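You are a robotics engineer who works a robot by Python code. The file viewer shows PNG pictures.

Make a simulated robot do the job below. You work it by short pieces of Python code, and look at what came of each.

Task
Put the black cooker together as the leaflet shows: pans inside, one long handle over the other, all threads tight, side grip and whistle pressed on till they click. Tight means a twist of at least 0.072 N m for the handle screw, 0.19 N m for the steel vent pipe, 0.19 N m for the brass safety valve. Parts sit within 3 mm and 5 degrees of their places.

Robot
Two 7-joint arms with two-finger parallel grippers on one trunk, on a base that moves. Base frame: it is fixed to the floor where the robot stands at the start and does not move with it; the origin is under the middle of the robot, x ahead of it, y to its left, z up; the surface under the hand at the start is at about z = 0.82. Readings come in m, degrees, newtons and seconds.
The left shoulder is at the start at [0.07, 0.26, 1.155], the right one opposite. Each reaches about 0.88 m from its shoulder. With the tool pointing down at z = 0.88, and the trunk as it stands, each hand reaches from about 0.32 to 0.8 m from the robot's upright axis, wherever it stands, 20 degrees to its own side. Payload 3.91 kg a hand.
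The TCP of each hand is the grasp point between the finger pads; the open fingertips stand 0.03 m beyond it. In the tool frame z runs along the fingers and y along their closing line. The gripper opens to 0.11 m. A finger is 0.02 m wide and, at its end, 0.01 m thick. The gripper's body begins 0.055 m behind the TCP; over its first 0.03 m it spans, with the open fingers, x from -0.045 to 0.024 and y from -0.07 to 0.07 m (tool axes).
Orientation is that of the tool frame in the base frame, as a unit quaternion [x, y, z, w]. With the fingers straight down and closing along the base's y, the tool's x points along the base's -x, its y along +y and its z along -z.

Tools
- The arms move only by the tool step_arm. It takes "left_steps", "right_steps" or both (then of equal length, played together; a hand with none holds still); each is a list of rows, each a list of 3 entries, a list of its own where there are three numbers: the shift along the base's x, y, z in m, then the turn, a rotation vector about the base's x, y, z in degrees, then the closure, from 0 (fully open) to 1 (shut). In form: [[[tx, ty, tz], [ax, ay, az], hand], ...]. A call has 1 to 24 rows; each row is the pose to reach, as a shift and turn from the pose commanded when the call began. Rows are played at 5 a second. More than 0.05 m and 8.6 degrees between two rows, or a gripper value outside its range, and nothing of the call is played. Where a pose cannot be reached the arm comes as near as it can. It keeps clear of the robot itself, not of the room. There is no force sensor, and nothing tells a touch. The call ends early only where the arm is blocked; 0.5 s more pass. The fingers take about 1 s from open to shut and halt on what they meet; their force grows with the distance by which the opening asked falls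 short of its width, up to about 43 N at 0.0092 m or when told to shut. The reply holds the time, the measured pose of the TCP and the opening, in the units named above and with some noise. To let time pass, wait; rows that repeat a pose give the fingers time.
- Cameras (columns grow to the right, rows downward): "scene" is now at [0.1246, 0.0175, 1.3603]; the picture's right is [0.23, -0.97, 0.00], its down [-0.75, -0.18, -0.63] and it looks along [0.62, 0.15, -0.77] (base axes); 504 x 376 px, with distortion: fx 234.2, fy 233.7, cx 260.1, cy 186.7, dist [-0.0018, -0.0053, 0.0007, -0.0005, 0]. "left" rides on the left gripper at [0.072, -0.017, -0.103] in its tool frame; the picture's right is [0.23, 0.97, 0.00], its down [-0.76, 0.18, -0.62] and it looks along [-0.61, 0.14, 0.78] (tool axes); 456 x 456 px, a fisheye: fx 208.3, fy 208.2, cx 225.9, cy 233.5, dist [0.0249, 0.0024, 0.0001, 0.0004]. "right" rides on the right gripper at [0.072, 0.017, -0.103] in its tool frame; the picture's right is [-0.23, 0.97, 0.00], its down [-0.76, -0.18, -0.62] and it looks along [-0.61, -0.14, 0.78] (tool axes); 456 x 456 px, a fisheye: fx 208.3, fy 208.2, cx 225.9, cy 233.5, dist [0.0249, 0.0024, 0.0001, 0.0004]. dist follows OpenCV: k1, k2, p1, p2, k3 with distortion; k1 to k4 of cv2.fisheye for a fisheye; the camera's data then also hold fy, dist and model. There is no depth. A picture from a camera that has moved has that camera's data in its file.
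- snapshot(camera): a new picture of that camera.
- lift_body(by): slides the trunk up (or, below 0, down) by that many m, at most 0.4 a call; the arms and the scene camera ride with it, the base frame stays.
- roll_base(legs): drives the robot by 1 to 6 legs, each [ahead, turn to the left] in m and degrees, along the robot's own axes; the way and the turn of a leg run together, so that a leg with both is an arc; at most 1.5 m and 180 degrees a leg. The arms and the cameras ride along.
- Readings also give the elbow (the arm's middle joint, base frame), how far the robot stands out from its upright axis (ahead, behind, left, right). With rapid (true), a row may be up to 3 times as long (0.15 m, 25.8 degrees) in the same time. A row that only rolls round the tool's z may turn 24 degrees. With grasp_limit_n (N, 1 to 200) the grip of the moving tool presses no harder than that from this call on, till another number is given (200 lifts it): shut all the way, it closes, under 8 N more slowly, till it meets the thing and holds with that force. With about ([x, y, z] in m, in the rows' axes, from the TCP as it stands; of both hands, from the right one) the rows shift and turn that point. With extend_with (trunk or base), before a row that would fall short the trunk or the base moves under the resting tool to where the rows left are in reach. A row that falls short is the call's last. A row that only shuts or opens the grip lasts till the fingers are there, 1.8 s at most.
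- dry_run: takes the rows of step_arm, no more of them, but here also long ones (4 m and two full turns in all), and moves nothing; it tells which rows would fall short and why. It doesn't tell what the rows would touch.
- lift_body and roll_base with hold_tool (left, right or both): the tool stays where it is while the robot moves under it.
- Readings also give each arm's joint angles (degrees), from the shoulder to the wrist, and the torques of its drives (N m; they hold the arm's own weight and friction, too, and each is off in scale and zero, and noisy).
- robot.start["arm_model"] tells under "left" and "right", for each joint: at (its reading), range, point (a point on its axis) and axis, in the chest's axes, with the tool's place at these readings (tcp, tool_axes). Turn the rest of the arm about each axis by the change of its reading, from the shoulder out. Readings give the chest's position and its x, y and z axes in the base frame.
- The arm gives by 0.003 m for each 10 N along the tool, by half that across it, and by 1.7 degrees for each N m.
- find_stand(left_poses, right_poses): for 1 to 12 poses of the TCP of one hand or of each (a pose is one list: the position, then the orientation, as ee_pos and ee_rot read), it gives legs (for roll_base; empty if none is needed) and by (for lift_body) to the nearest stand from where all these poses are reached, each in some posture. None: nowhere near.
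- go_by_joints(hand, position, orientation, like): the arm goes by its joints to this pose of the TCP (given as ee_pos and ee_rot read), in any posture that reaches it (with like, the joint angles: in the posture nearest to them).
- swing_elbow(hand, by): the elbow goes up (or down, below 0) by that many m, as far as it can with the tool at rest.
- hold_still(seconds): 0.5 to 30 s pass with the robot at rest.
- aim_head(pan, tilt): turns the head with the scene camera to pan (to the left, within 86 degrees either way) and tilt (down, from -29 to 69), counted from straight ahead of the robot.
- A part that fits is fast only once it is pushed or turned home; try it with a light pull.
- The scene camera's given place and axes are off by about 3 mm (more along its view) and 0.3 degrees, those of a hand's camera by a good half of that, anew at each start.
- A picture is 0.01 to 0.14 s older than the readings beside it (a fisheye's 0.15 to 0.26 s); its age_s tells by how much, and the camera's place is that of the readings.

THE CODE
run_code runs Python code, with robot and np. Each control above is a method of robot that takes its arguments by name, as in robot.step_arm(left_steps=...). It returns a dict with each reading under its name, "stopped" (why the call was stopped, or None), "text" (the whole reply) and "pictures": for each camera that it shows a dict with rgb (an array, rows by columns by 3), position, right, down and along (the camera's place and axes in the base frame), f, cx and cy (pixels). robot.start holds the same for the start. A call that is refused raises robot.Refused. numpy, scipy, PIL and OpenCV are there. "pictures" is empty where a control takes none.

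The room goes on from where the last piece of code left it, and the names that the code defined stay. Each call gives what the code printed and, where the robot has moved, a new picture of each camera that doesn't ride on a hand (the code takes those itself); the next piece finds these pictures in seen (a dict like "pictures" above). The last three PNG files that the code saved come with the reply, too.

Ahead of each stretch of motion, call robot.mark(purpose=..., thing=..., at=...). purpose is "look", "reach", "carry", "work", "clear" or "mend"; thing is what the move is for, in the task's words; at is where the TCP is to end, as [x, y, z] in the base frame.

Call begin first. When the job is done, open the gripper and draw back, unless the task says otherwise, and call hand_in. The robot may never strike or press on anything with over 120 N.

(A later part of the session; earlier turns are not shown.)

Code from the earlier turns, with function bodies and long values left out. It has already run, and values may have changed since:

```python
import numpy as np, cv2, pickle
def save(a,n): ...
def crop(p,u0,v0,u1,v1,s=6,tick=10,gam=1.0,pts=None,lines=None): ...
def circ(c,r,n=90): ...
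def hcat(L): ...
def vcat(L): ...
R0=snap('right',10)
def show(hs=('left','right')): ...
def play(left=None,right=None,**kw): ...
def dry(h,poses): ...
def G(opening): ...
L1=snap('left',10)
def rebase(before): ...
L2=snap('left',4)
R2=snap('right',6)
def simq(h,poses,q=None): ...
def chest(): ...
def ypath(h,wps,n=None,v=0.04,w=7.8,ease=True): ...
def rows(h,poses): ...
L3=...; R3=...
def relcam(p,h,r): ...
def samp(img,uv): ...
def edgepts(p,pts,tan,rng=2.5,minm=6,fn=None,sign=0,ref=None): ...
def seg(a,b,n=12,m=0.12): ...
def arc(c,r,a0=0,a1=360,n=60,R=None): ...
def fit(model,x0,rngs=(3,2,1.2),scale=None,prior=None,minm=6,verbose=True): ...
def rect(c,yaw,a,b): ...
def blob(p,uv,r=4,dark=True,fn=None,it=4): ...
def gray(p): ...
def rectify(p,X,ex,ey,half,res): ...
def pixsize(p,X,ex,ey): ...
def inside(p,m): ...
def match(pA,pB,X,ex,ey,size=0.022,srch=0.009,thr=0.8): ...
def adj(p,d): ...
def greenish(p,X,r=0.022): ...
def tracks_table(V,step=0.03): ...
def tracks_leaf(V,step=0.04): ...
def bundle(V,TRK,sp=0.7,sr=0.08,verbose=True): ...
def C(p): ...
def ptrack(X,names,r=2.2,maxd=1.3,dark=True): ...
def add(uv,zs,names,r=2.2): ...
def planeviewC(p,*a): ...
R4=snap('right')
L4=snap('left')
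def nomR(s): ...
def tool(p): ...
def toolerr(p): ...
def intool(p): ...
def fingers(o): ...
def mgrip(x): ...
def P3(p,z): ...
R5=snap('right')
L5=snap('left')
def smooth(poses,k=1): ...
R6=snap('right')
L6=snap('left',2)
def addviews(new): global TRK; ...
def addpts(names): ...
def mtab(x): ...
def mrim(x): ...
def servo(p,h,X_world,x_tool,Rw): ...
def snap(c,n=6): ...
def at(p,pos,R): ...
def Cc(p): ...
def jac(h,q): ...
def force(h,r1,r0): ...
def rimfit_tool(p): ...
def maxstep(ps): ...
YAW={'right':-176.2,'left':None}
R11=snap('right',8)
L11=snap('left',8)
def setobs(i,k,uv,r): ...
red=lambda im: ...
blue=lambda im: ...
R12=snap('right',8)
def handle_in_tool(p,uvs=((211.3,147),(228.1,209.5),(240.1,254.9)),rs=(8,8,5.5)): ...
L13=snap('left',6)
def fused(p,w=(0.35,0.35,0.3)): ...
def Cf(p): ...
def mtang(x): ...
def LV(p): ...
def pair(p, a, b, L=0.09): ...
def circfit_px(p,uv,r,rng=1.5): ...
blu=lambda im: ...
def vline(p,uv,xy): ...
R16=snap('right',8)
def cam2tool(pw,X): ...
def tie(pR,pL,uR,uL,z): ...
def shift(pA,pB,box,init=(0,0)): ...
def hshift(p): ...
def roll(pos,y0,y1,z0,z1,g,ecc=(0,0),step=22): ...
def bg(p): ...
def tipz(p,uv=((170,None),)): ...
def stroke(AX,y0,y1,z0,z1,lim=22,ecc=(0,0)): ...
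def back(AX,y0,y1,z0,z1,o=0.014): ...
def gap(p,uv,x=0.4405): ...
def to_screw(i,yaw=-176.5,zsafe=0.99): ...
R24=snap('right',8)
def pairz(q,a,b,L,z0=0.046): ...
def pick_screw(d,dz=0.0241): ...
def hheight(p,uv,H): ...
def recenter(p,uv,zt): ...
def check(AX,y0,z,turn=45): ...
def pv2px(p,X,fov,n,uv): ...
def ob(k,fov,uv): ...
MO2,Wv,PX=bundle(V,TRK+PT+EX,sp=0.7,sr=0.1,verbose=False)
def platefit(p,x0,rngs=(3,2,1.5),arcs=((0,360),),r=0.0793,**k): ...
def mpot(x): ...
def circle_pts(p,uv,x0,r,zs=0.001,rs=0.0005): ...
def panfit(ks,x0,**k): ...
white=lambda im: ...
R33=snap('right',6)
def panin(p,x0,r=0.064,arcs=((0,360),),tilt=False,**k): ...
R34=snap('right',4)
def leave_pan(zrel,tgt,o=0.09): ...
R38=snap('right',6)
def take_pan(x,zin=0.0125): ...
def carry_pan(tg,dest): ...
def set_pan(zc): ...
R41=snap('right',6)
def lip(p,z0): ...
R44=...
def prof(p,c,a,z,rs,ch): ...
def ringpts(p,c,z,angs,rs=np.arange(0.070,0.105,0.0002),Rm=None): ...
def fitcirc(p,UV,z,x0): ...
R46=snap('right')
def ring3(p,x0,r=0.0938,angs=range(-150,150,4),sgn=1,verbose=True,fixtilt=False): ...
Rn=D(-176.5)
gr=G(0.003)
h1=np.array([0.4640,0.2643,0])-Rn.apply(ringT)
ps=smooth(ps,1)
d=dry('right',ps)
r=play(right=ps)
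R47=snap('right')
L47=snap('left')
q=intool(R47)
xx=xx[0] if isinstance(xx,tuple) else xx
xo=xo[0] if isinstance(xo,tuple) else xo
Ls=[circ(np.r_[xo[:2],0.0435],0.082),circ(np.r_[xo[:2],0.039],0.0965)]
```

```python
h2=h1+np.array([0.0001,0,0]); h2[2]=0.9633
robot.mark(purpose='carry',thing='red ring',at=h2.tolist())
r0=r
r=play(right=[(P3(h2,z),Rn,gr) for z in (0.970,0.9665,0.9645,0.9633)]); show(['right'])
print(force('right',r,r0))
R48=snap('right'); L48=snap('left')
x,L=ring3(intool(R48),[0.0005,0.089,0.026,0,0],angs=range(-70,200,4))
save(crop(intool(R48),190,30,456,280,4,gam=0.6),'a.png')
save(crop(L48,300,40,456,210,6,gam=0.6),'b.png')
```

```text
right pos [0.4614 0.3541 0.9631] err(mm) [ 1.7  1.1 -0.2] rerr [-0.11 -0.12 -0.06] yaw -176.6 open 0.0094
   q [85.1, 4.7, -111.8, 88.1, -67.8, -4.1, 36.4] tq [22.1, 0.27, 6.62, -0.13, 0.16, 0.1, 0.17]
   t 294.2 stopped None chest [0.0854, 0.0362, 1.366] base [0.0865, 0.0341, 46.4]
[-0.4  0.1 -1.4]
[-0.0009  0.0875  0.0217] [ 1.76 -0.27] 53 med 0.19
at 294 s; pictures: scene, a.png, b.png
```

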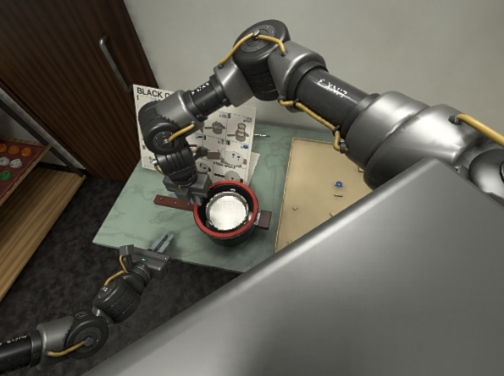

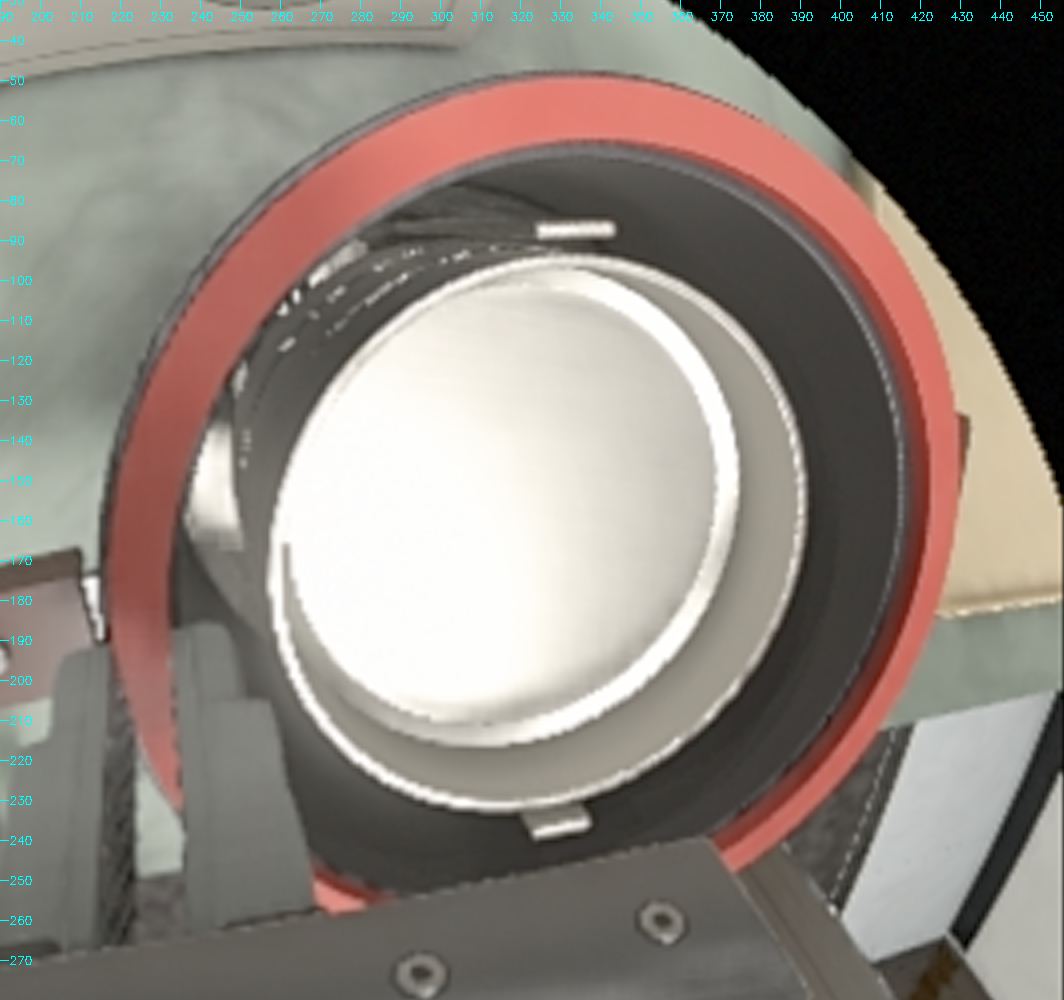

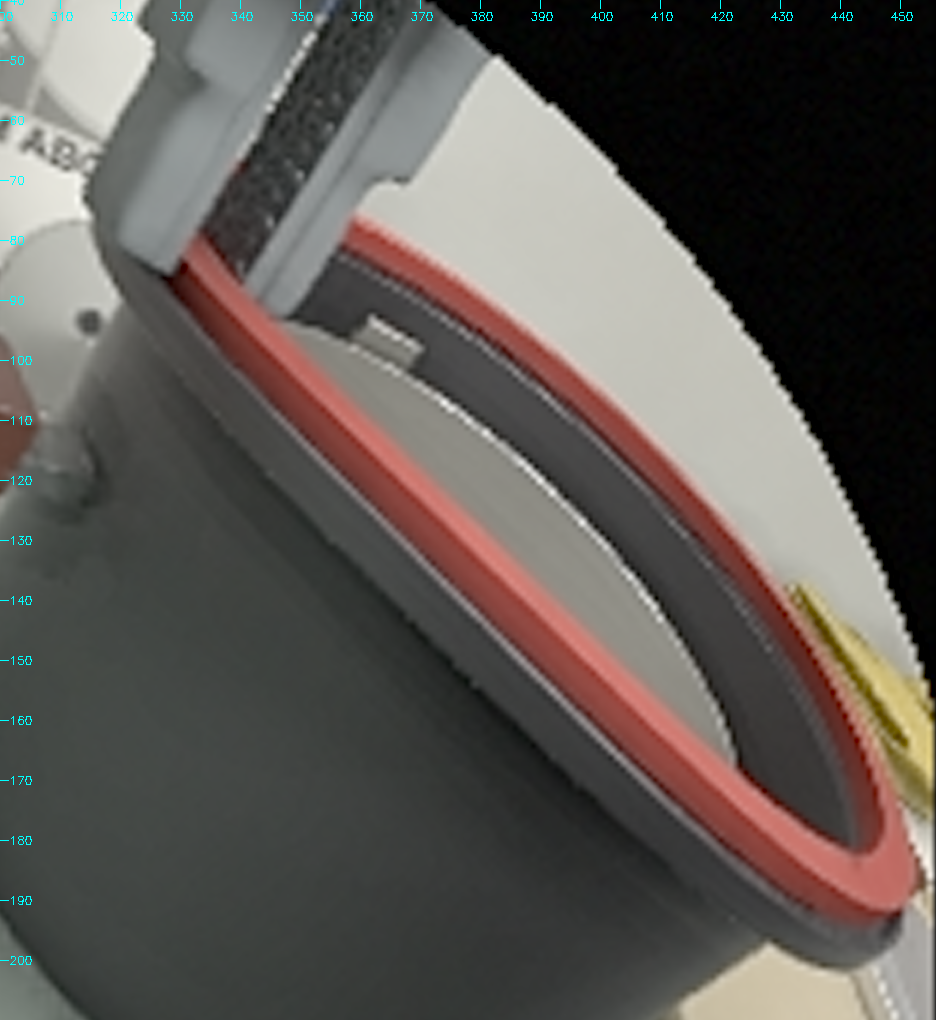

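```python
h3=h2+np.array([0.002,-0.004,0.022])
robot.mark(purpose='clear',thing='red ring',at=h3.tolist())
r=play(right=[(h2,Rn,G(0.018)),(P3(h2,0.972),Rn,G(0.022)),(h3,Rn,G(0.026))]); show(['right'])
R49=snap('right'); L49=snap('left')
save(crop(intool(R49),190,30,456,280,4,gam=0.6),'a.png')
save(crop(L49,300,40,456,210,6,gam=0.6),'b.png')
```

```text
right pos [0.4628 0.3503 0.984 ] err(mm) [ 1.1  1.3 -1.3] rerr [ 0.    0.   -0.06] yaw -176.6 open 0.0261
   q [87.2, 5.9, -110.3, 91.4, -69.6, -3.3, 38.2] tq [22.0, 0.6, 6.84, -0.69, 0.09, 0.22, 0.21]
   t 295.4 stopped None chest [0.0853, 0.0356, 1.366] base [0.0865, 0.0341, 46.4]
at 295 s; pictures: scene, a.png, b.png
```

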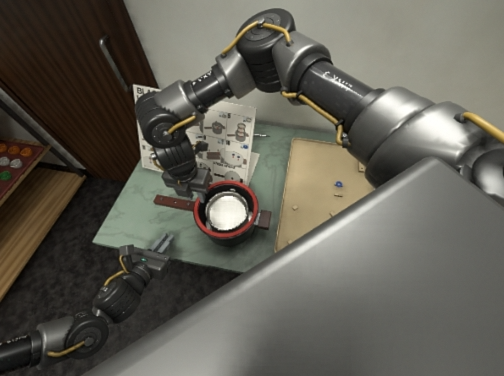

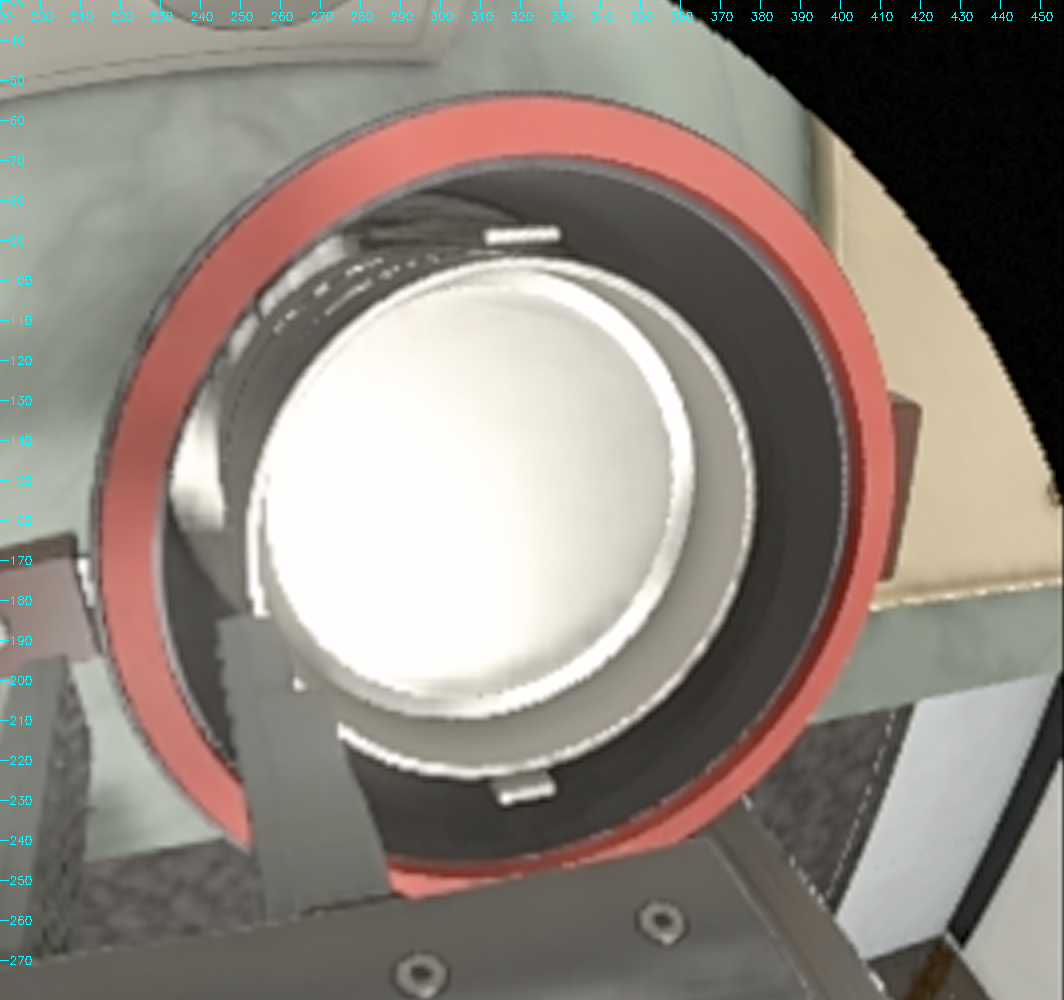

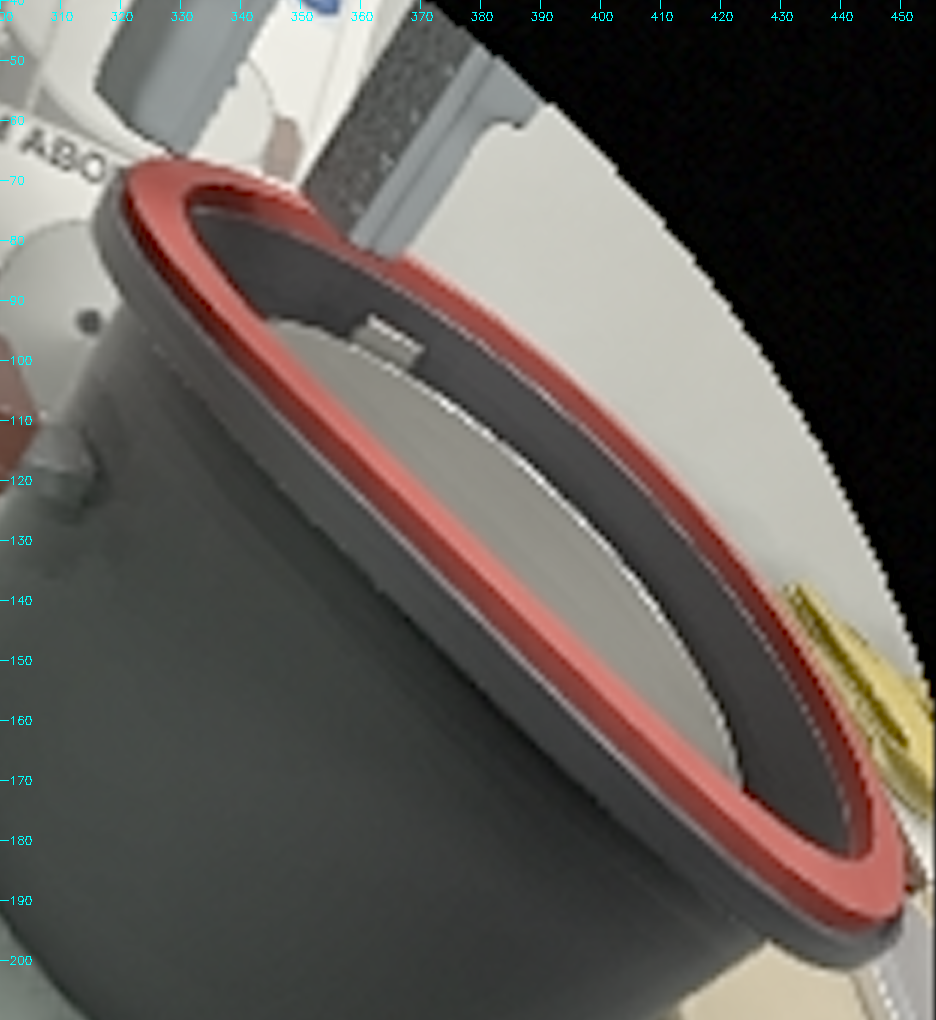

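```python
lv=LV(L49); rv=Cc(R49)
xr=fit(lambda x:[(rv,)+arc(np.r_[x[:2],0.9305],0.082,-160,60,60)],np.array([0.4643,0.2643]),minm=3); print(xr)
for zt in (0.9365,):
    Ls=[circ([0.4643,0.2643,zt],0.0938),circ([0.4643,0.2643,zt],0.084)]
    save(crop(lv,300,40,456,210,6,gam=0.6,lines=Ls),'a.png')
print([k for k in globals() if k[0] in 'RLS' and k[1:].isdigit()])
print(list(Wv.keys()) if isinstance(Wv,dict) else type(Wv))
```

```text
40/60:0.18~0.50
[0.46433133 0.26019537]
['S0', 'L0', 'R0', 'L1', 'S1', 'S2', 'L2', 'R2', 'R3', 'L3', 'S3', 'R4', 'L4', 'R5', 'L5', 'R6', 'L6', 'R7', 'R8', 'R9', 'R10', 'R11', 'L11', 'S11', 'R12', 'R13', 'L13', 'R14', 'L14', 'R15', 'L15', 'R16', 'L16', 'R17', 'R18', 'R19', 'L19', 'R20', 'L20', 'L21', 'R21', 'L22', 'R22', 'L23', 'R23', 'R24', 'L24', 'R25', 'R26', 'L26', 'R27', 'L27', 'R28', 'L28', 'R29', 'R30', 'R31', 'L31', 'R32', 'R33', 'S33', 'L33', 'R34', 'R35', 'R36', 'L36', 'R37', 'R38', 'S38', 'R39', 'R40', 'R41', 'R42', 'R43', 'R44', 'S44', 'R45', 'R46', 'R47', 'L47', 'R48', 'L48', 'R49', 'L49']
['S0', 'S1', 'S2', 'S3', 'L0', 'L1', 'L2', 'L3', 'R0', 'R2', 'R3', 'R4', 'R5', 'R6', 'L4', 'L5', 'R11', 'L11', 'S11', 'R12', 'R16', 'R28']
at 295 s; pictures: a.png
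```

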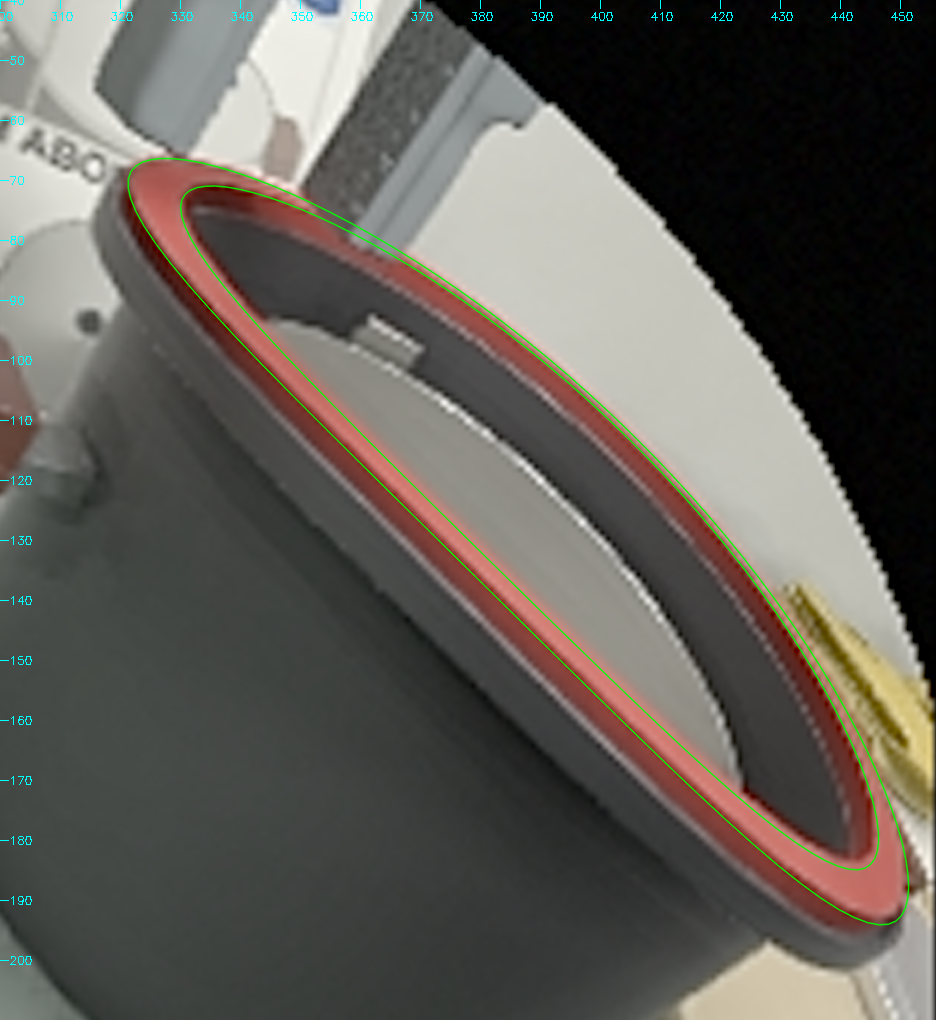

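```python
save(hcat([crop(R11,0,0,456,300,2),crop(R12,0,0,456,300,2)]),'a.png')
save(hcat([crop(R38,0,0,456,300,2),crop(R41,0,0,456,300,2)]),'b.png')
save(hcat([crop(R24,0,0,456,300,2),crop(R16,0,0,456,300,2)]),'c.png')
```

```text
at 295 s; pictures: a.png, b.png, c.png
```

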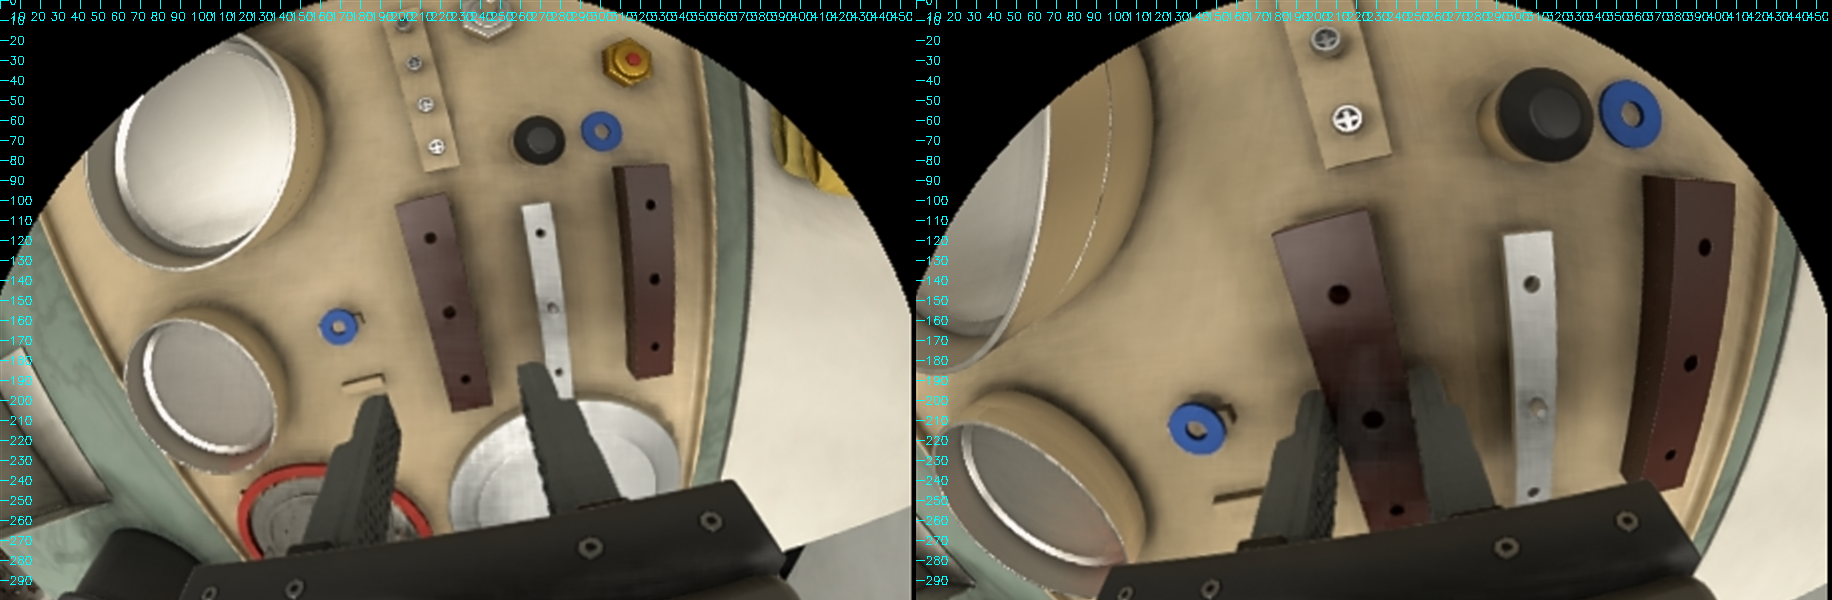

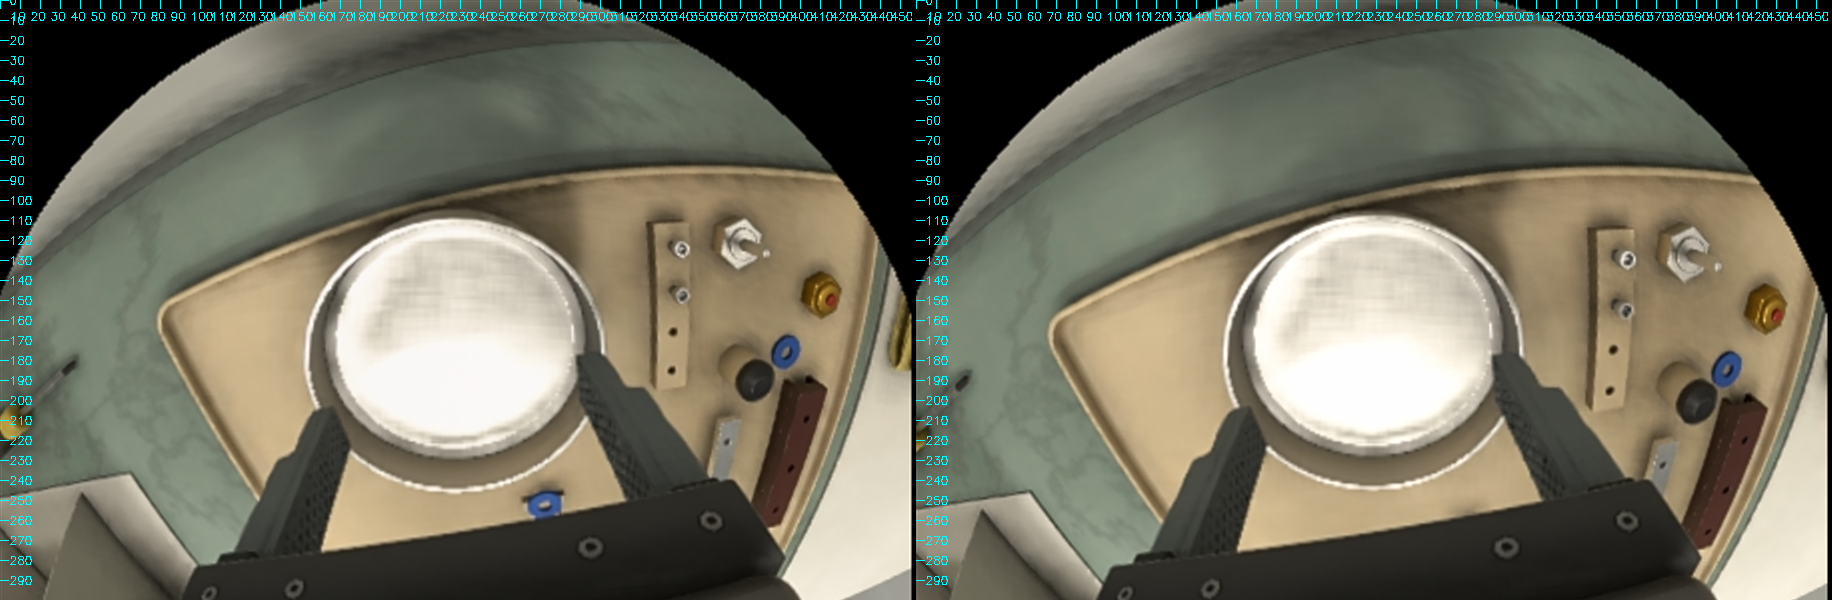

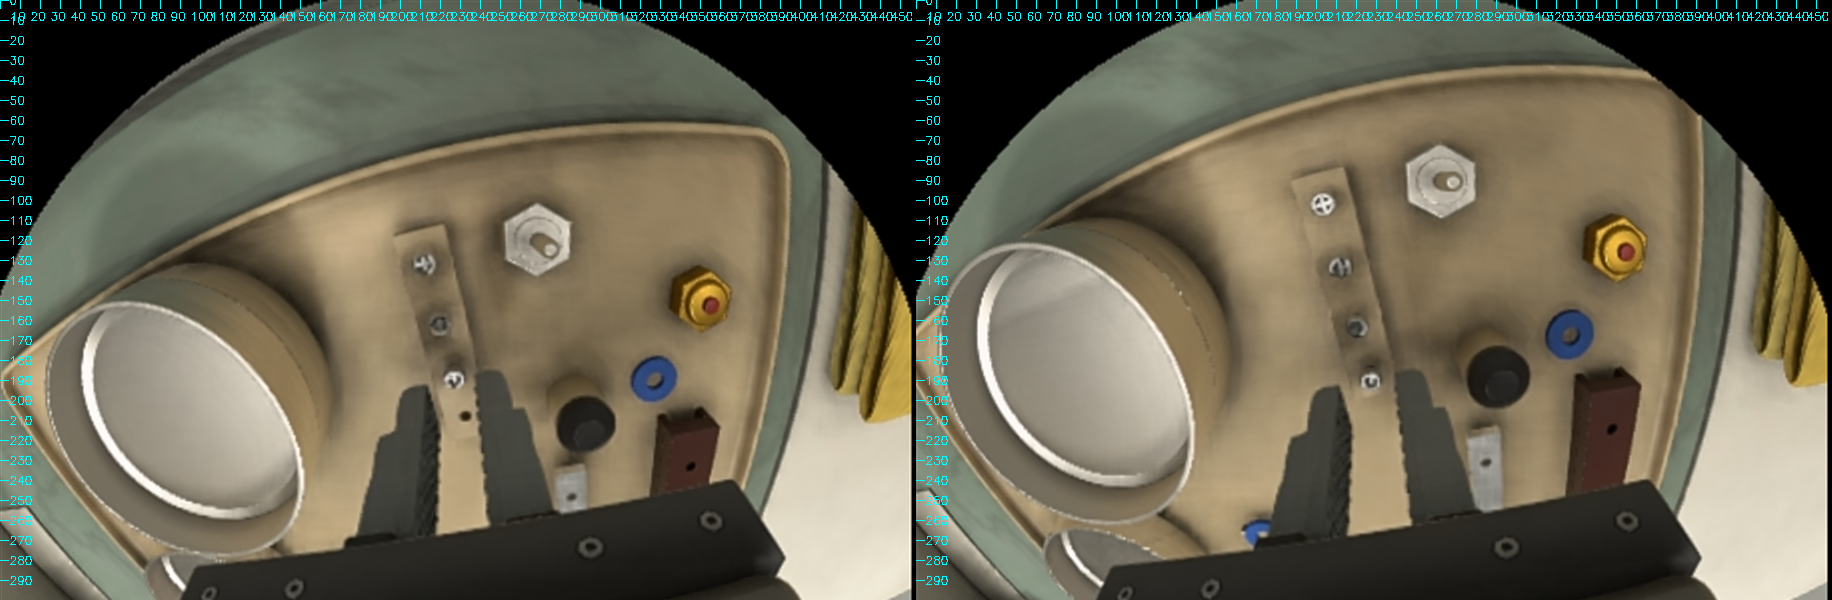

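```python
save(vcat([hcat([crop(P,0,0,456,456,1) for P in (L1,L2,L3,L4)]),hcat([crop(P,0,0,456,456,1) for P in (L5,L6,L11,L13)])]),'a.png')
save(vcat([hcat([crop(P,0,0,456,456,1) for P in (R0,R2,R3,R4)]),hcat([crop(P,0,0,456,456,1) for P in (R5,R6,R33,R34)])]),'b.png')
```

```text
at 295 s; pictures: a.png, b.png
```

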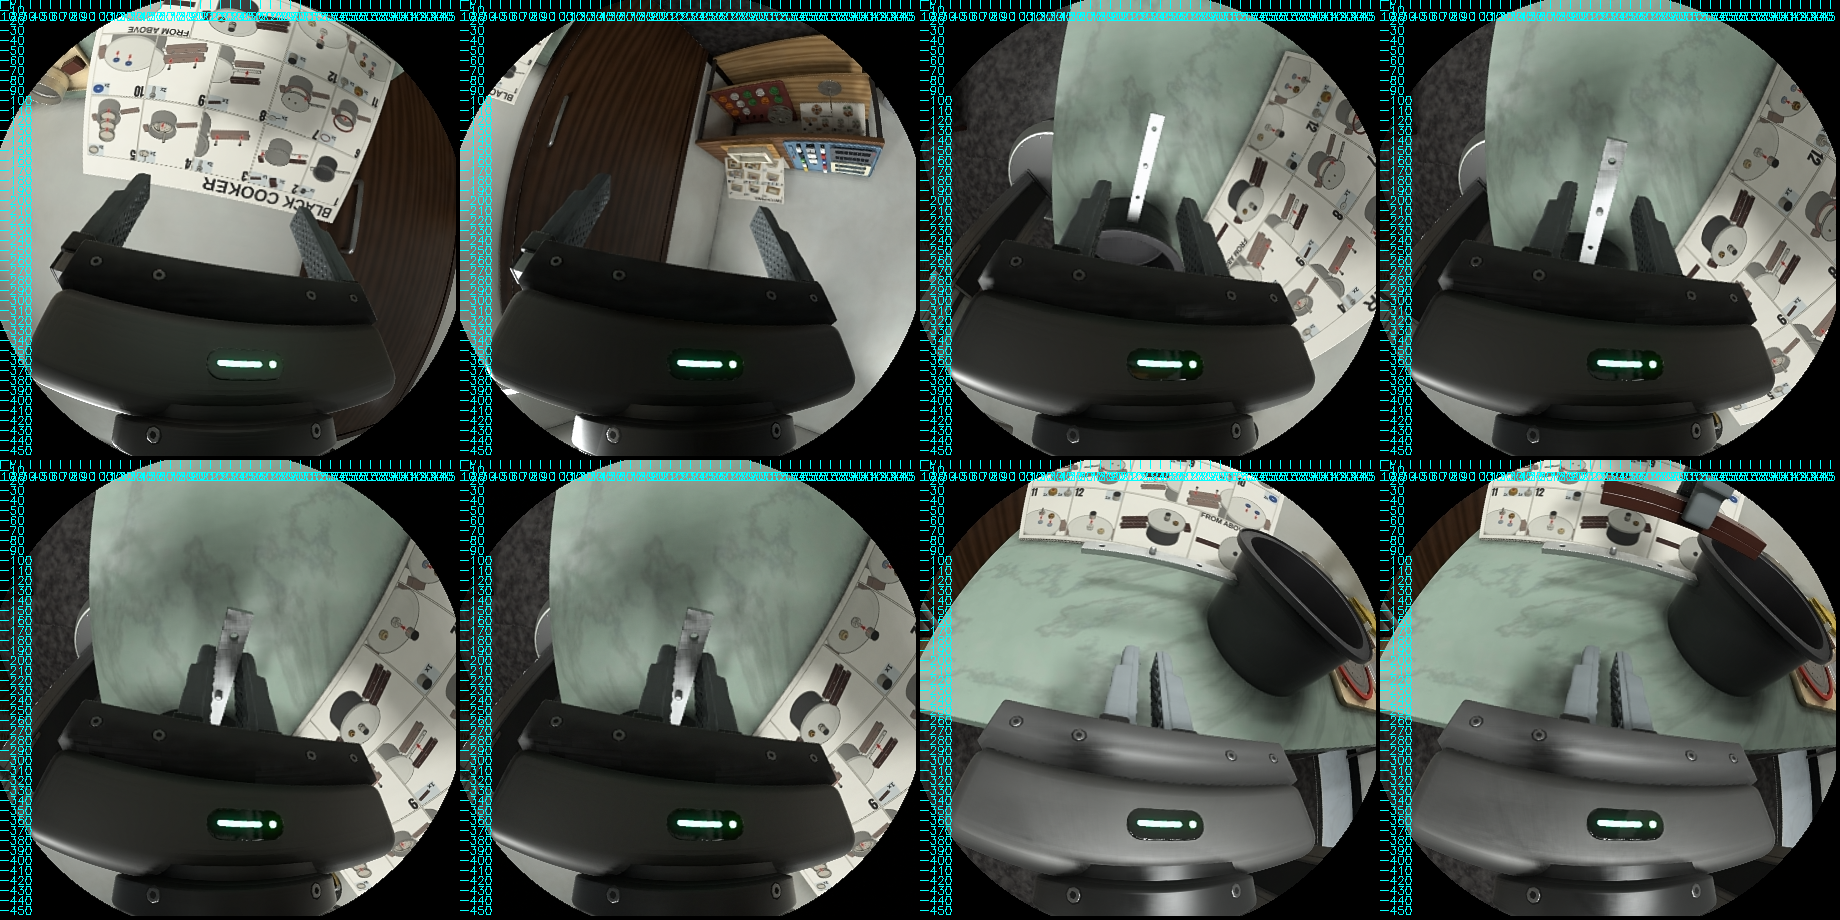

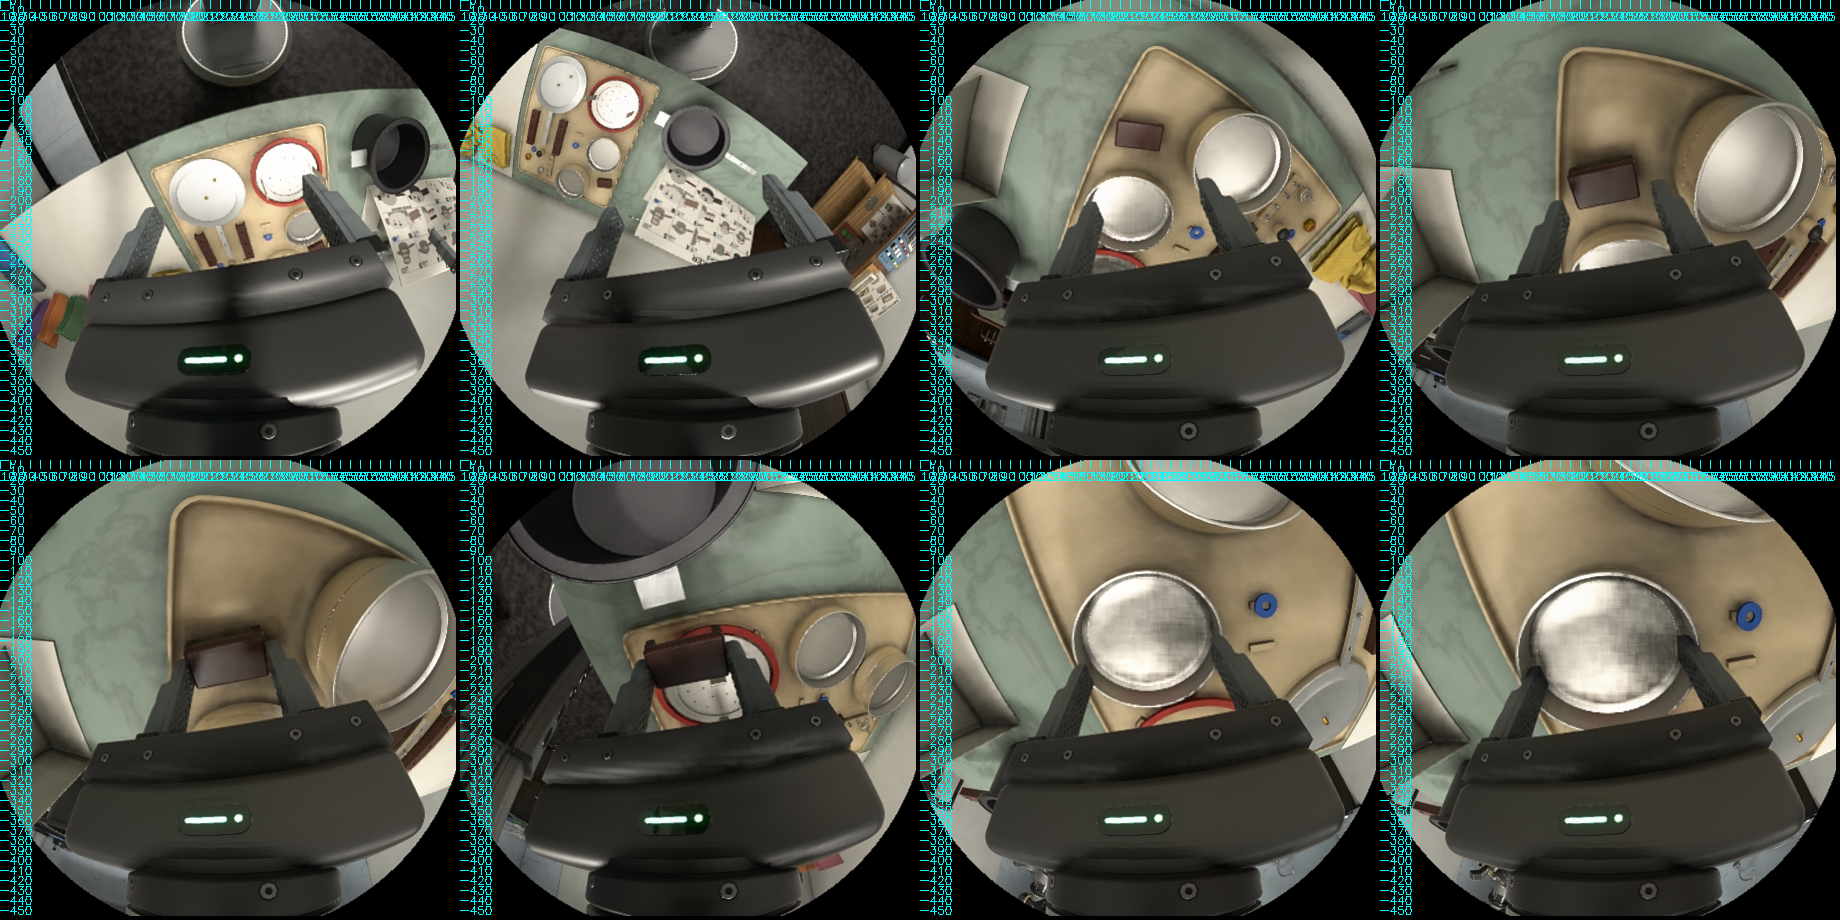

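```python
from PIL import Image
a=L1['rgb'][0:230,70:410][::-1,::-1]
a=np.array(Image.fromarray(a.astype(np.uint8)).resize((340*5,230*5),Image.LANCZOS))
save(a,'a.png')
save(hcat([crop(R44,390,90,456,240,6,gam=0.8),crop(R46,390,90,456,240,6,gam=0.8),crop(R33,340,130,456,300,5,gam=0.8)]),'b.png')
save(hcat([crop(R11,215,130,355,270,6,gam=1.0),crop(R0,160,145,260,265,7)]),'c.png')
```

```text
at 295 s; pictures: a.png, b.png, c.png
```

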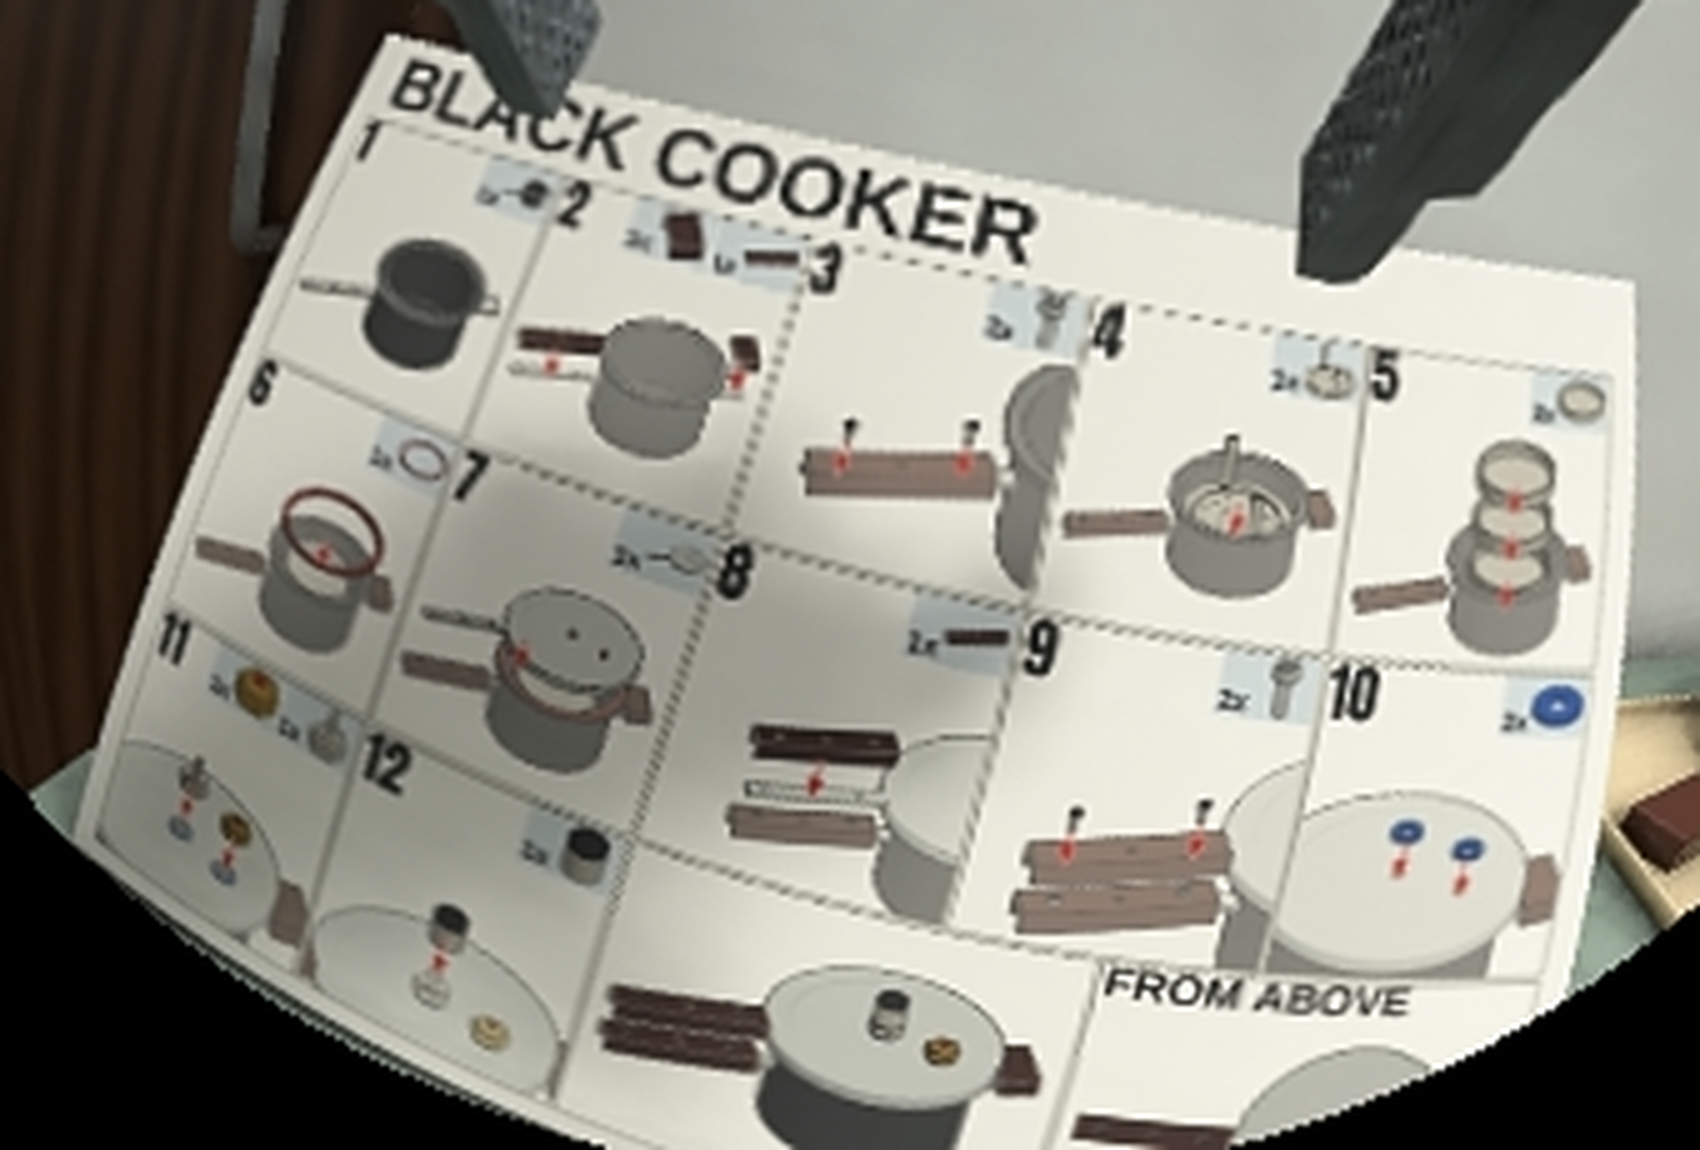

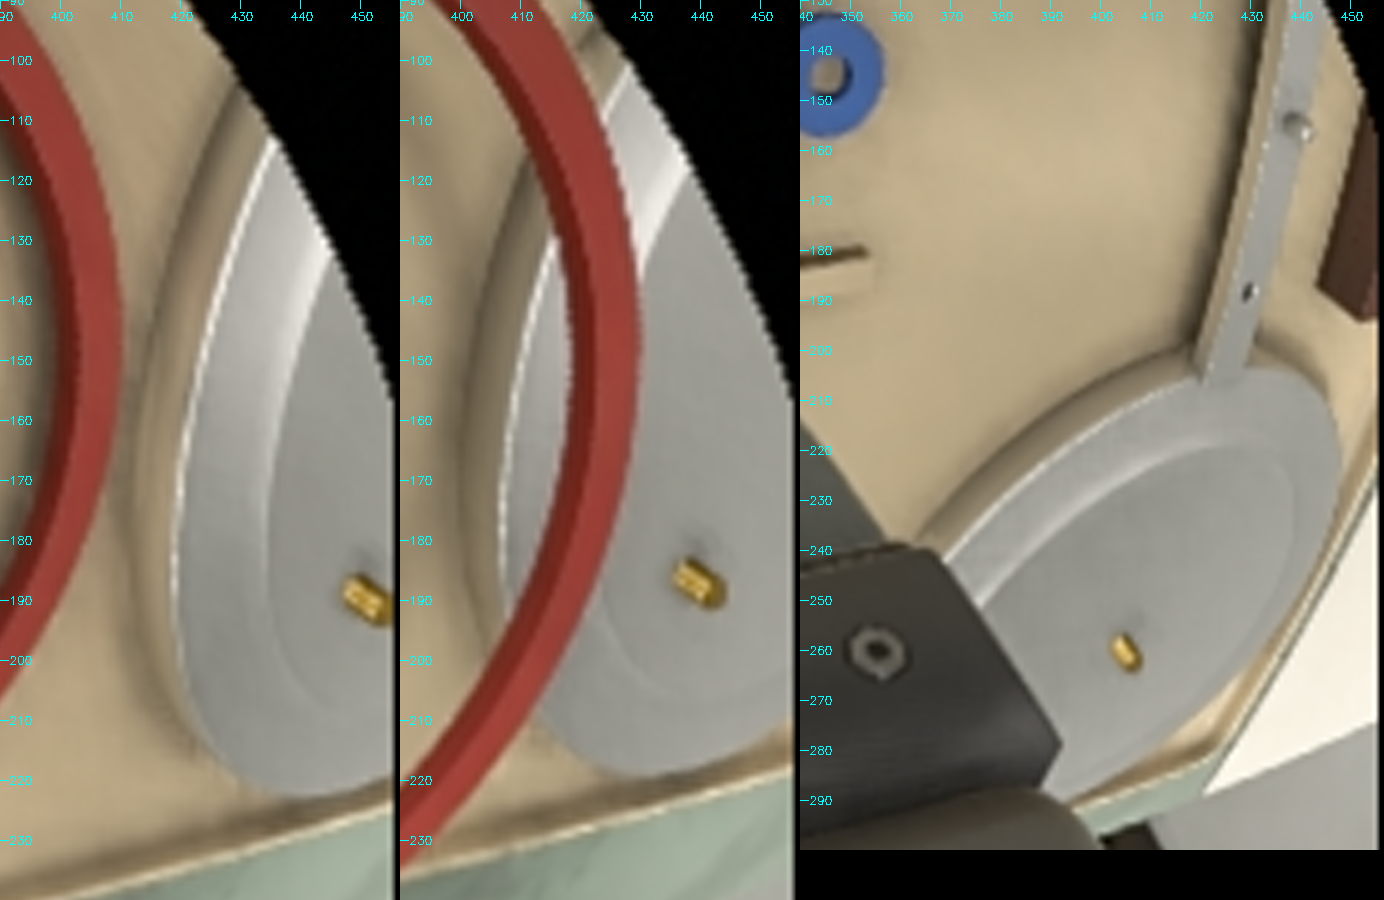

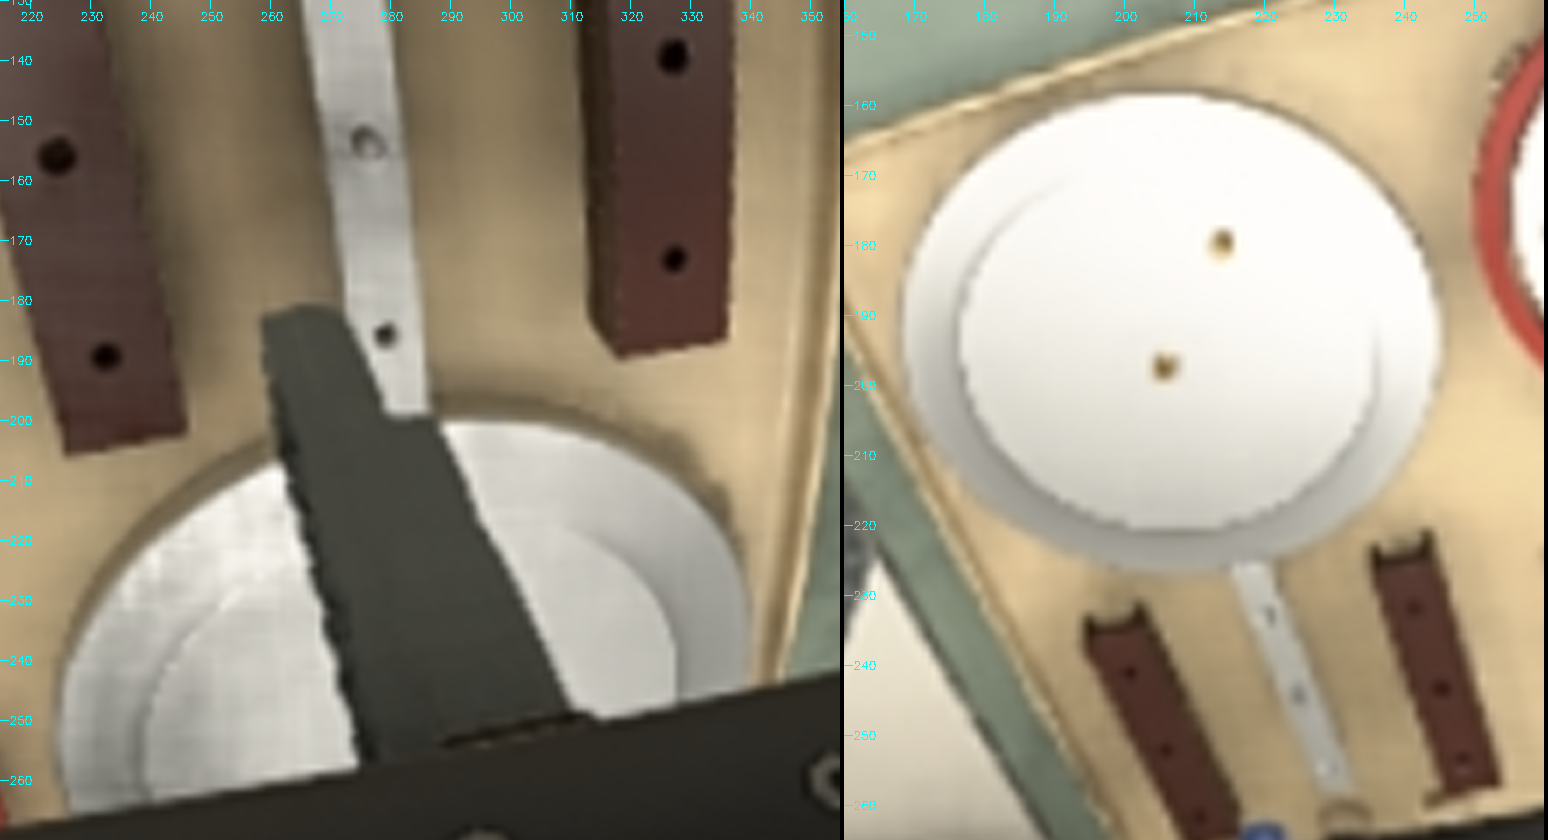

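```python
hv=np.array([0.527,-0.217,0.905])
ps,yw=ypath('right',[(np.array([0.515,0.17,0.992]),-195,G(0.026)),(np.array([0.562,0.0,0.968]),-225,G(0.026)),(np.array([0.548,-0.15,0.93]),-255,G(0.026)),(hv,-266.5,G(0.026))],v=0.042)
print(len(ps),yw,maxstep('right',ps) if True else '')
print(np.round([p[0] for p in ps],3))
print(dry('right',ps))
```

```text
Traceback (most recent call last):
  File "code118", line 3, in <module>
    print(len(ps),yw,maxstep('right',ps) if True else '')
                     ~~~~~~~^^^^^^^^^^^^
TypeError: maxstep() takes 1 positional argument but 2 were given
at 295 s; pictures: none, as the robot has not moved
```

```python
print(len(ps),yw,maxstep(ps))
print(np.round([p[0] for p in ps],3))
print(dry('right',ps))
```

```text
16 -266.5 (np.float64(0.041), 7.6)
[[ 0.467  0.331  0.986]
 [ 0.477  0.298  0.987]
 [ 0.489  0.258  0.989]
 [ 0.5    0.219  0.99 ]
 [ 0.512  0.179  0.992]
 [ 0.523  0.14   0.988]
 [ 0.534  0.101  0.982]
 [ 0.545  0.062  0.977]
 [ 0.556  0.022  0.971]
 [ 0.56  -0.017  0.964]
 [ 0.557 -0.055  0.954]
 [ 0.553 -0.093  0.944]
 [ 0.55  -0.131  0.935]
 [ 0.542 -0.169  0.923]
 [ 0.532 -0.2    0.911]
 [ 0.527 -0.217  0.905]]
every row is in reach
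at 295 s; pictures: scene
```

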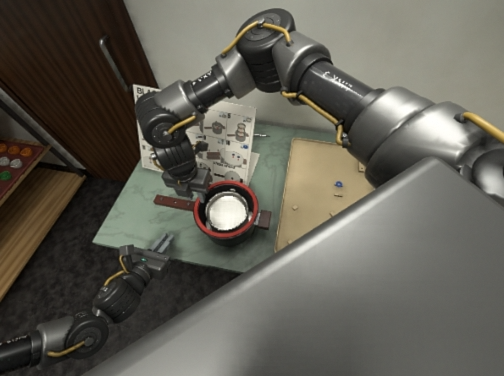

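```python
robot.mark(purpose='reach',thing='lid',at=hv.tolist())
r=play(right=ps); YAW['right']=yw; show(['right'])
R50=snap('right'); S50=snap('scene')
save(crop(R50,0,0,456,300,4),'a.png')
save(crop(R50,190,130,290,230,9),'b.png')
```

```text
right pos [ 0.5287 -0.2177  0.9038] err(mm) [ 1.7 -0.7 -1.2] rerr [-0.16 -0.    0.15] yaw 93.6 open 0.0261
   q [61.1, 95.4, -130.2, 128.0, -25.4, -32.7, 53.3] tq [2.38, 9.83, 2.13, 3.18, 0.08, 0.17, 0.27]
   t 299.2 stopped None chest [0.0855, 0.0359, 1.366] base [0.0865, 0.0341, 46.4]
at 299 s; pictures: scene, a.png, b.png
```

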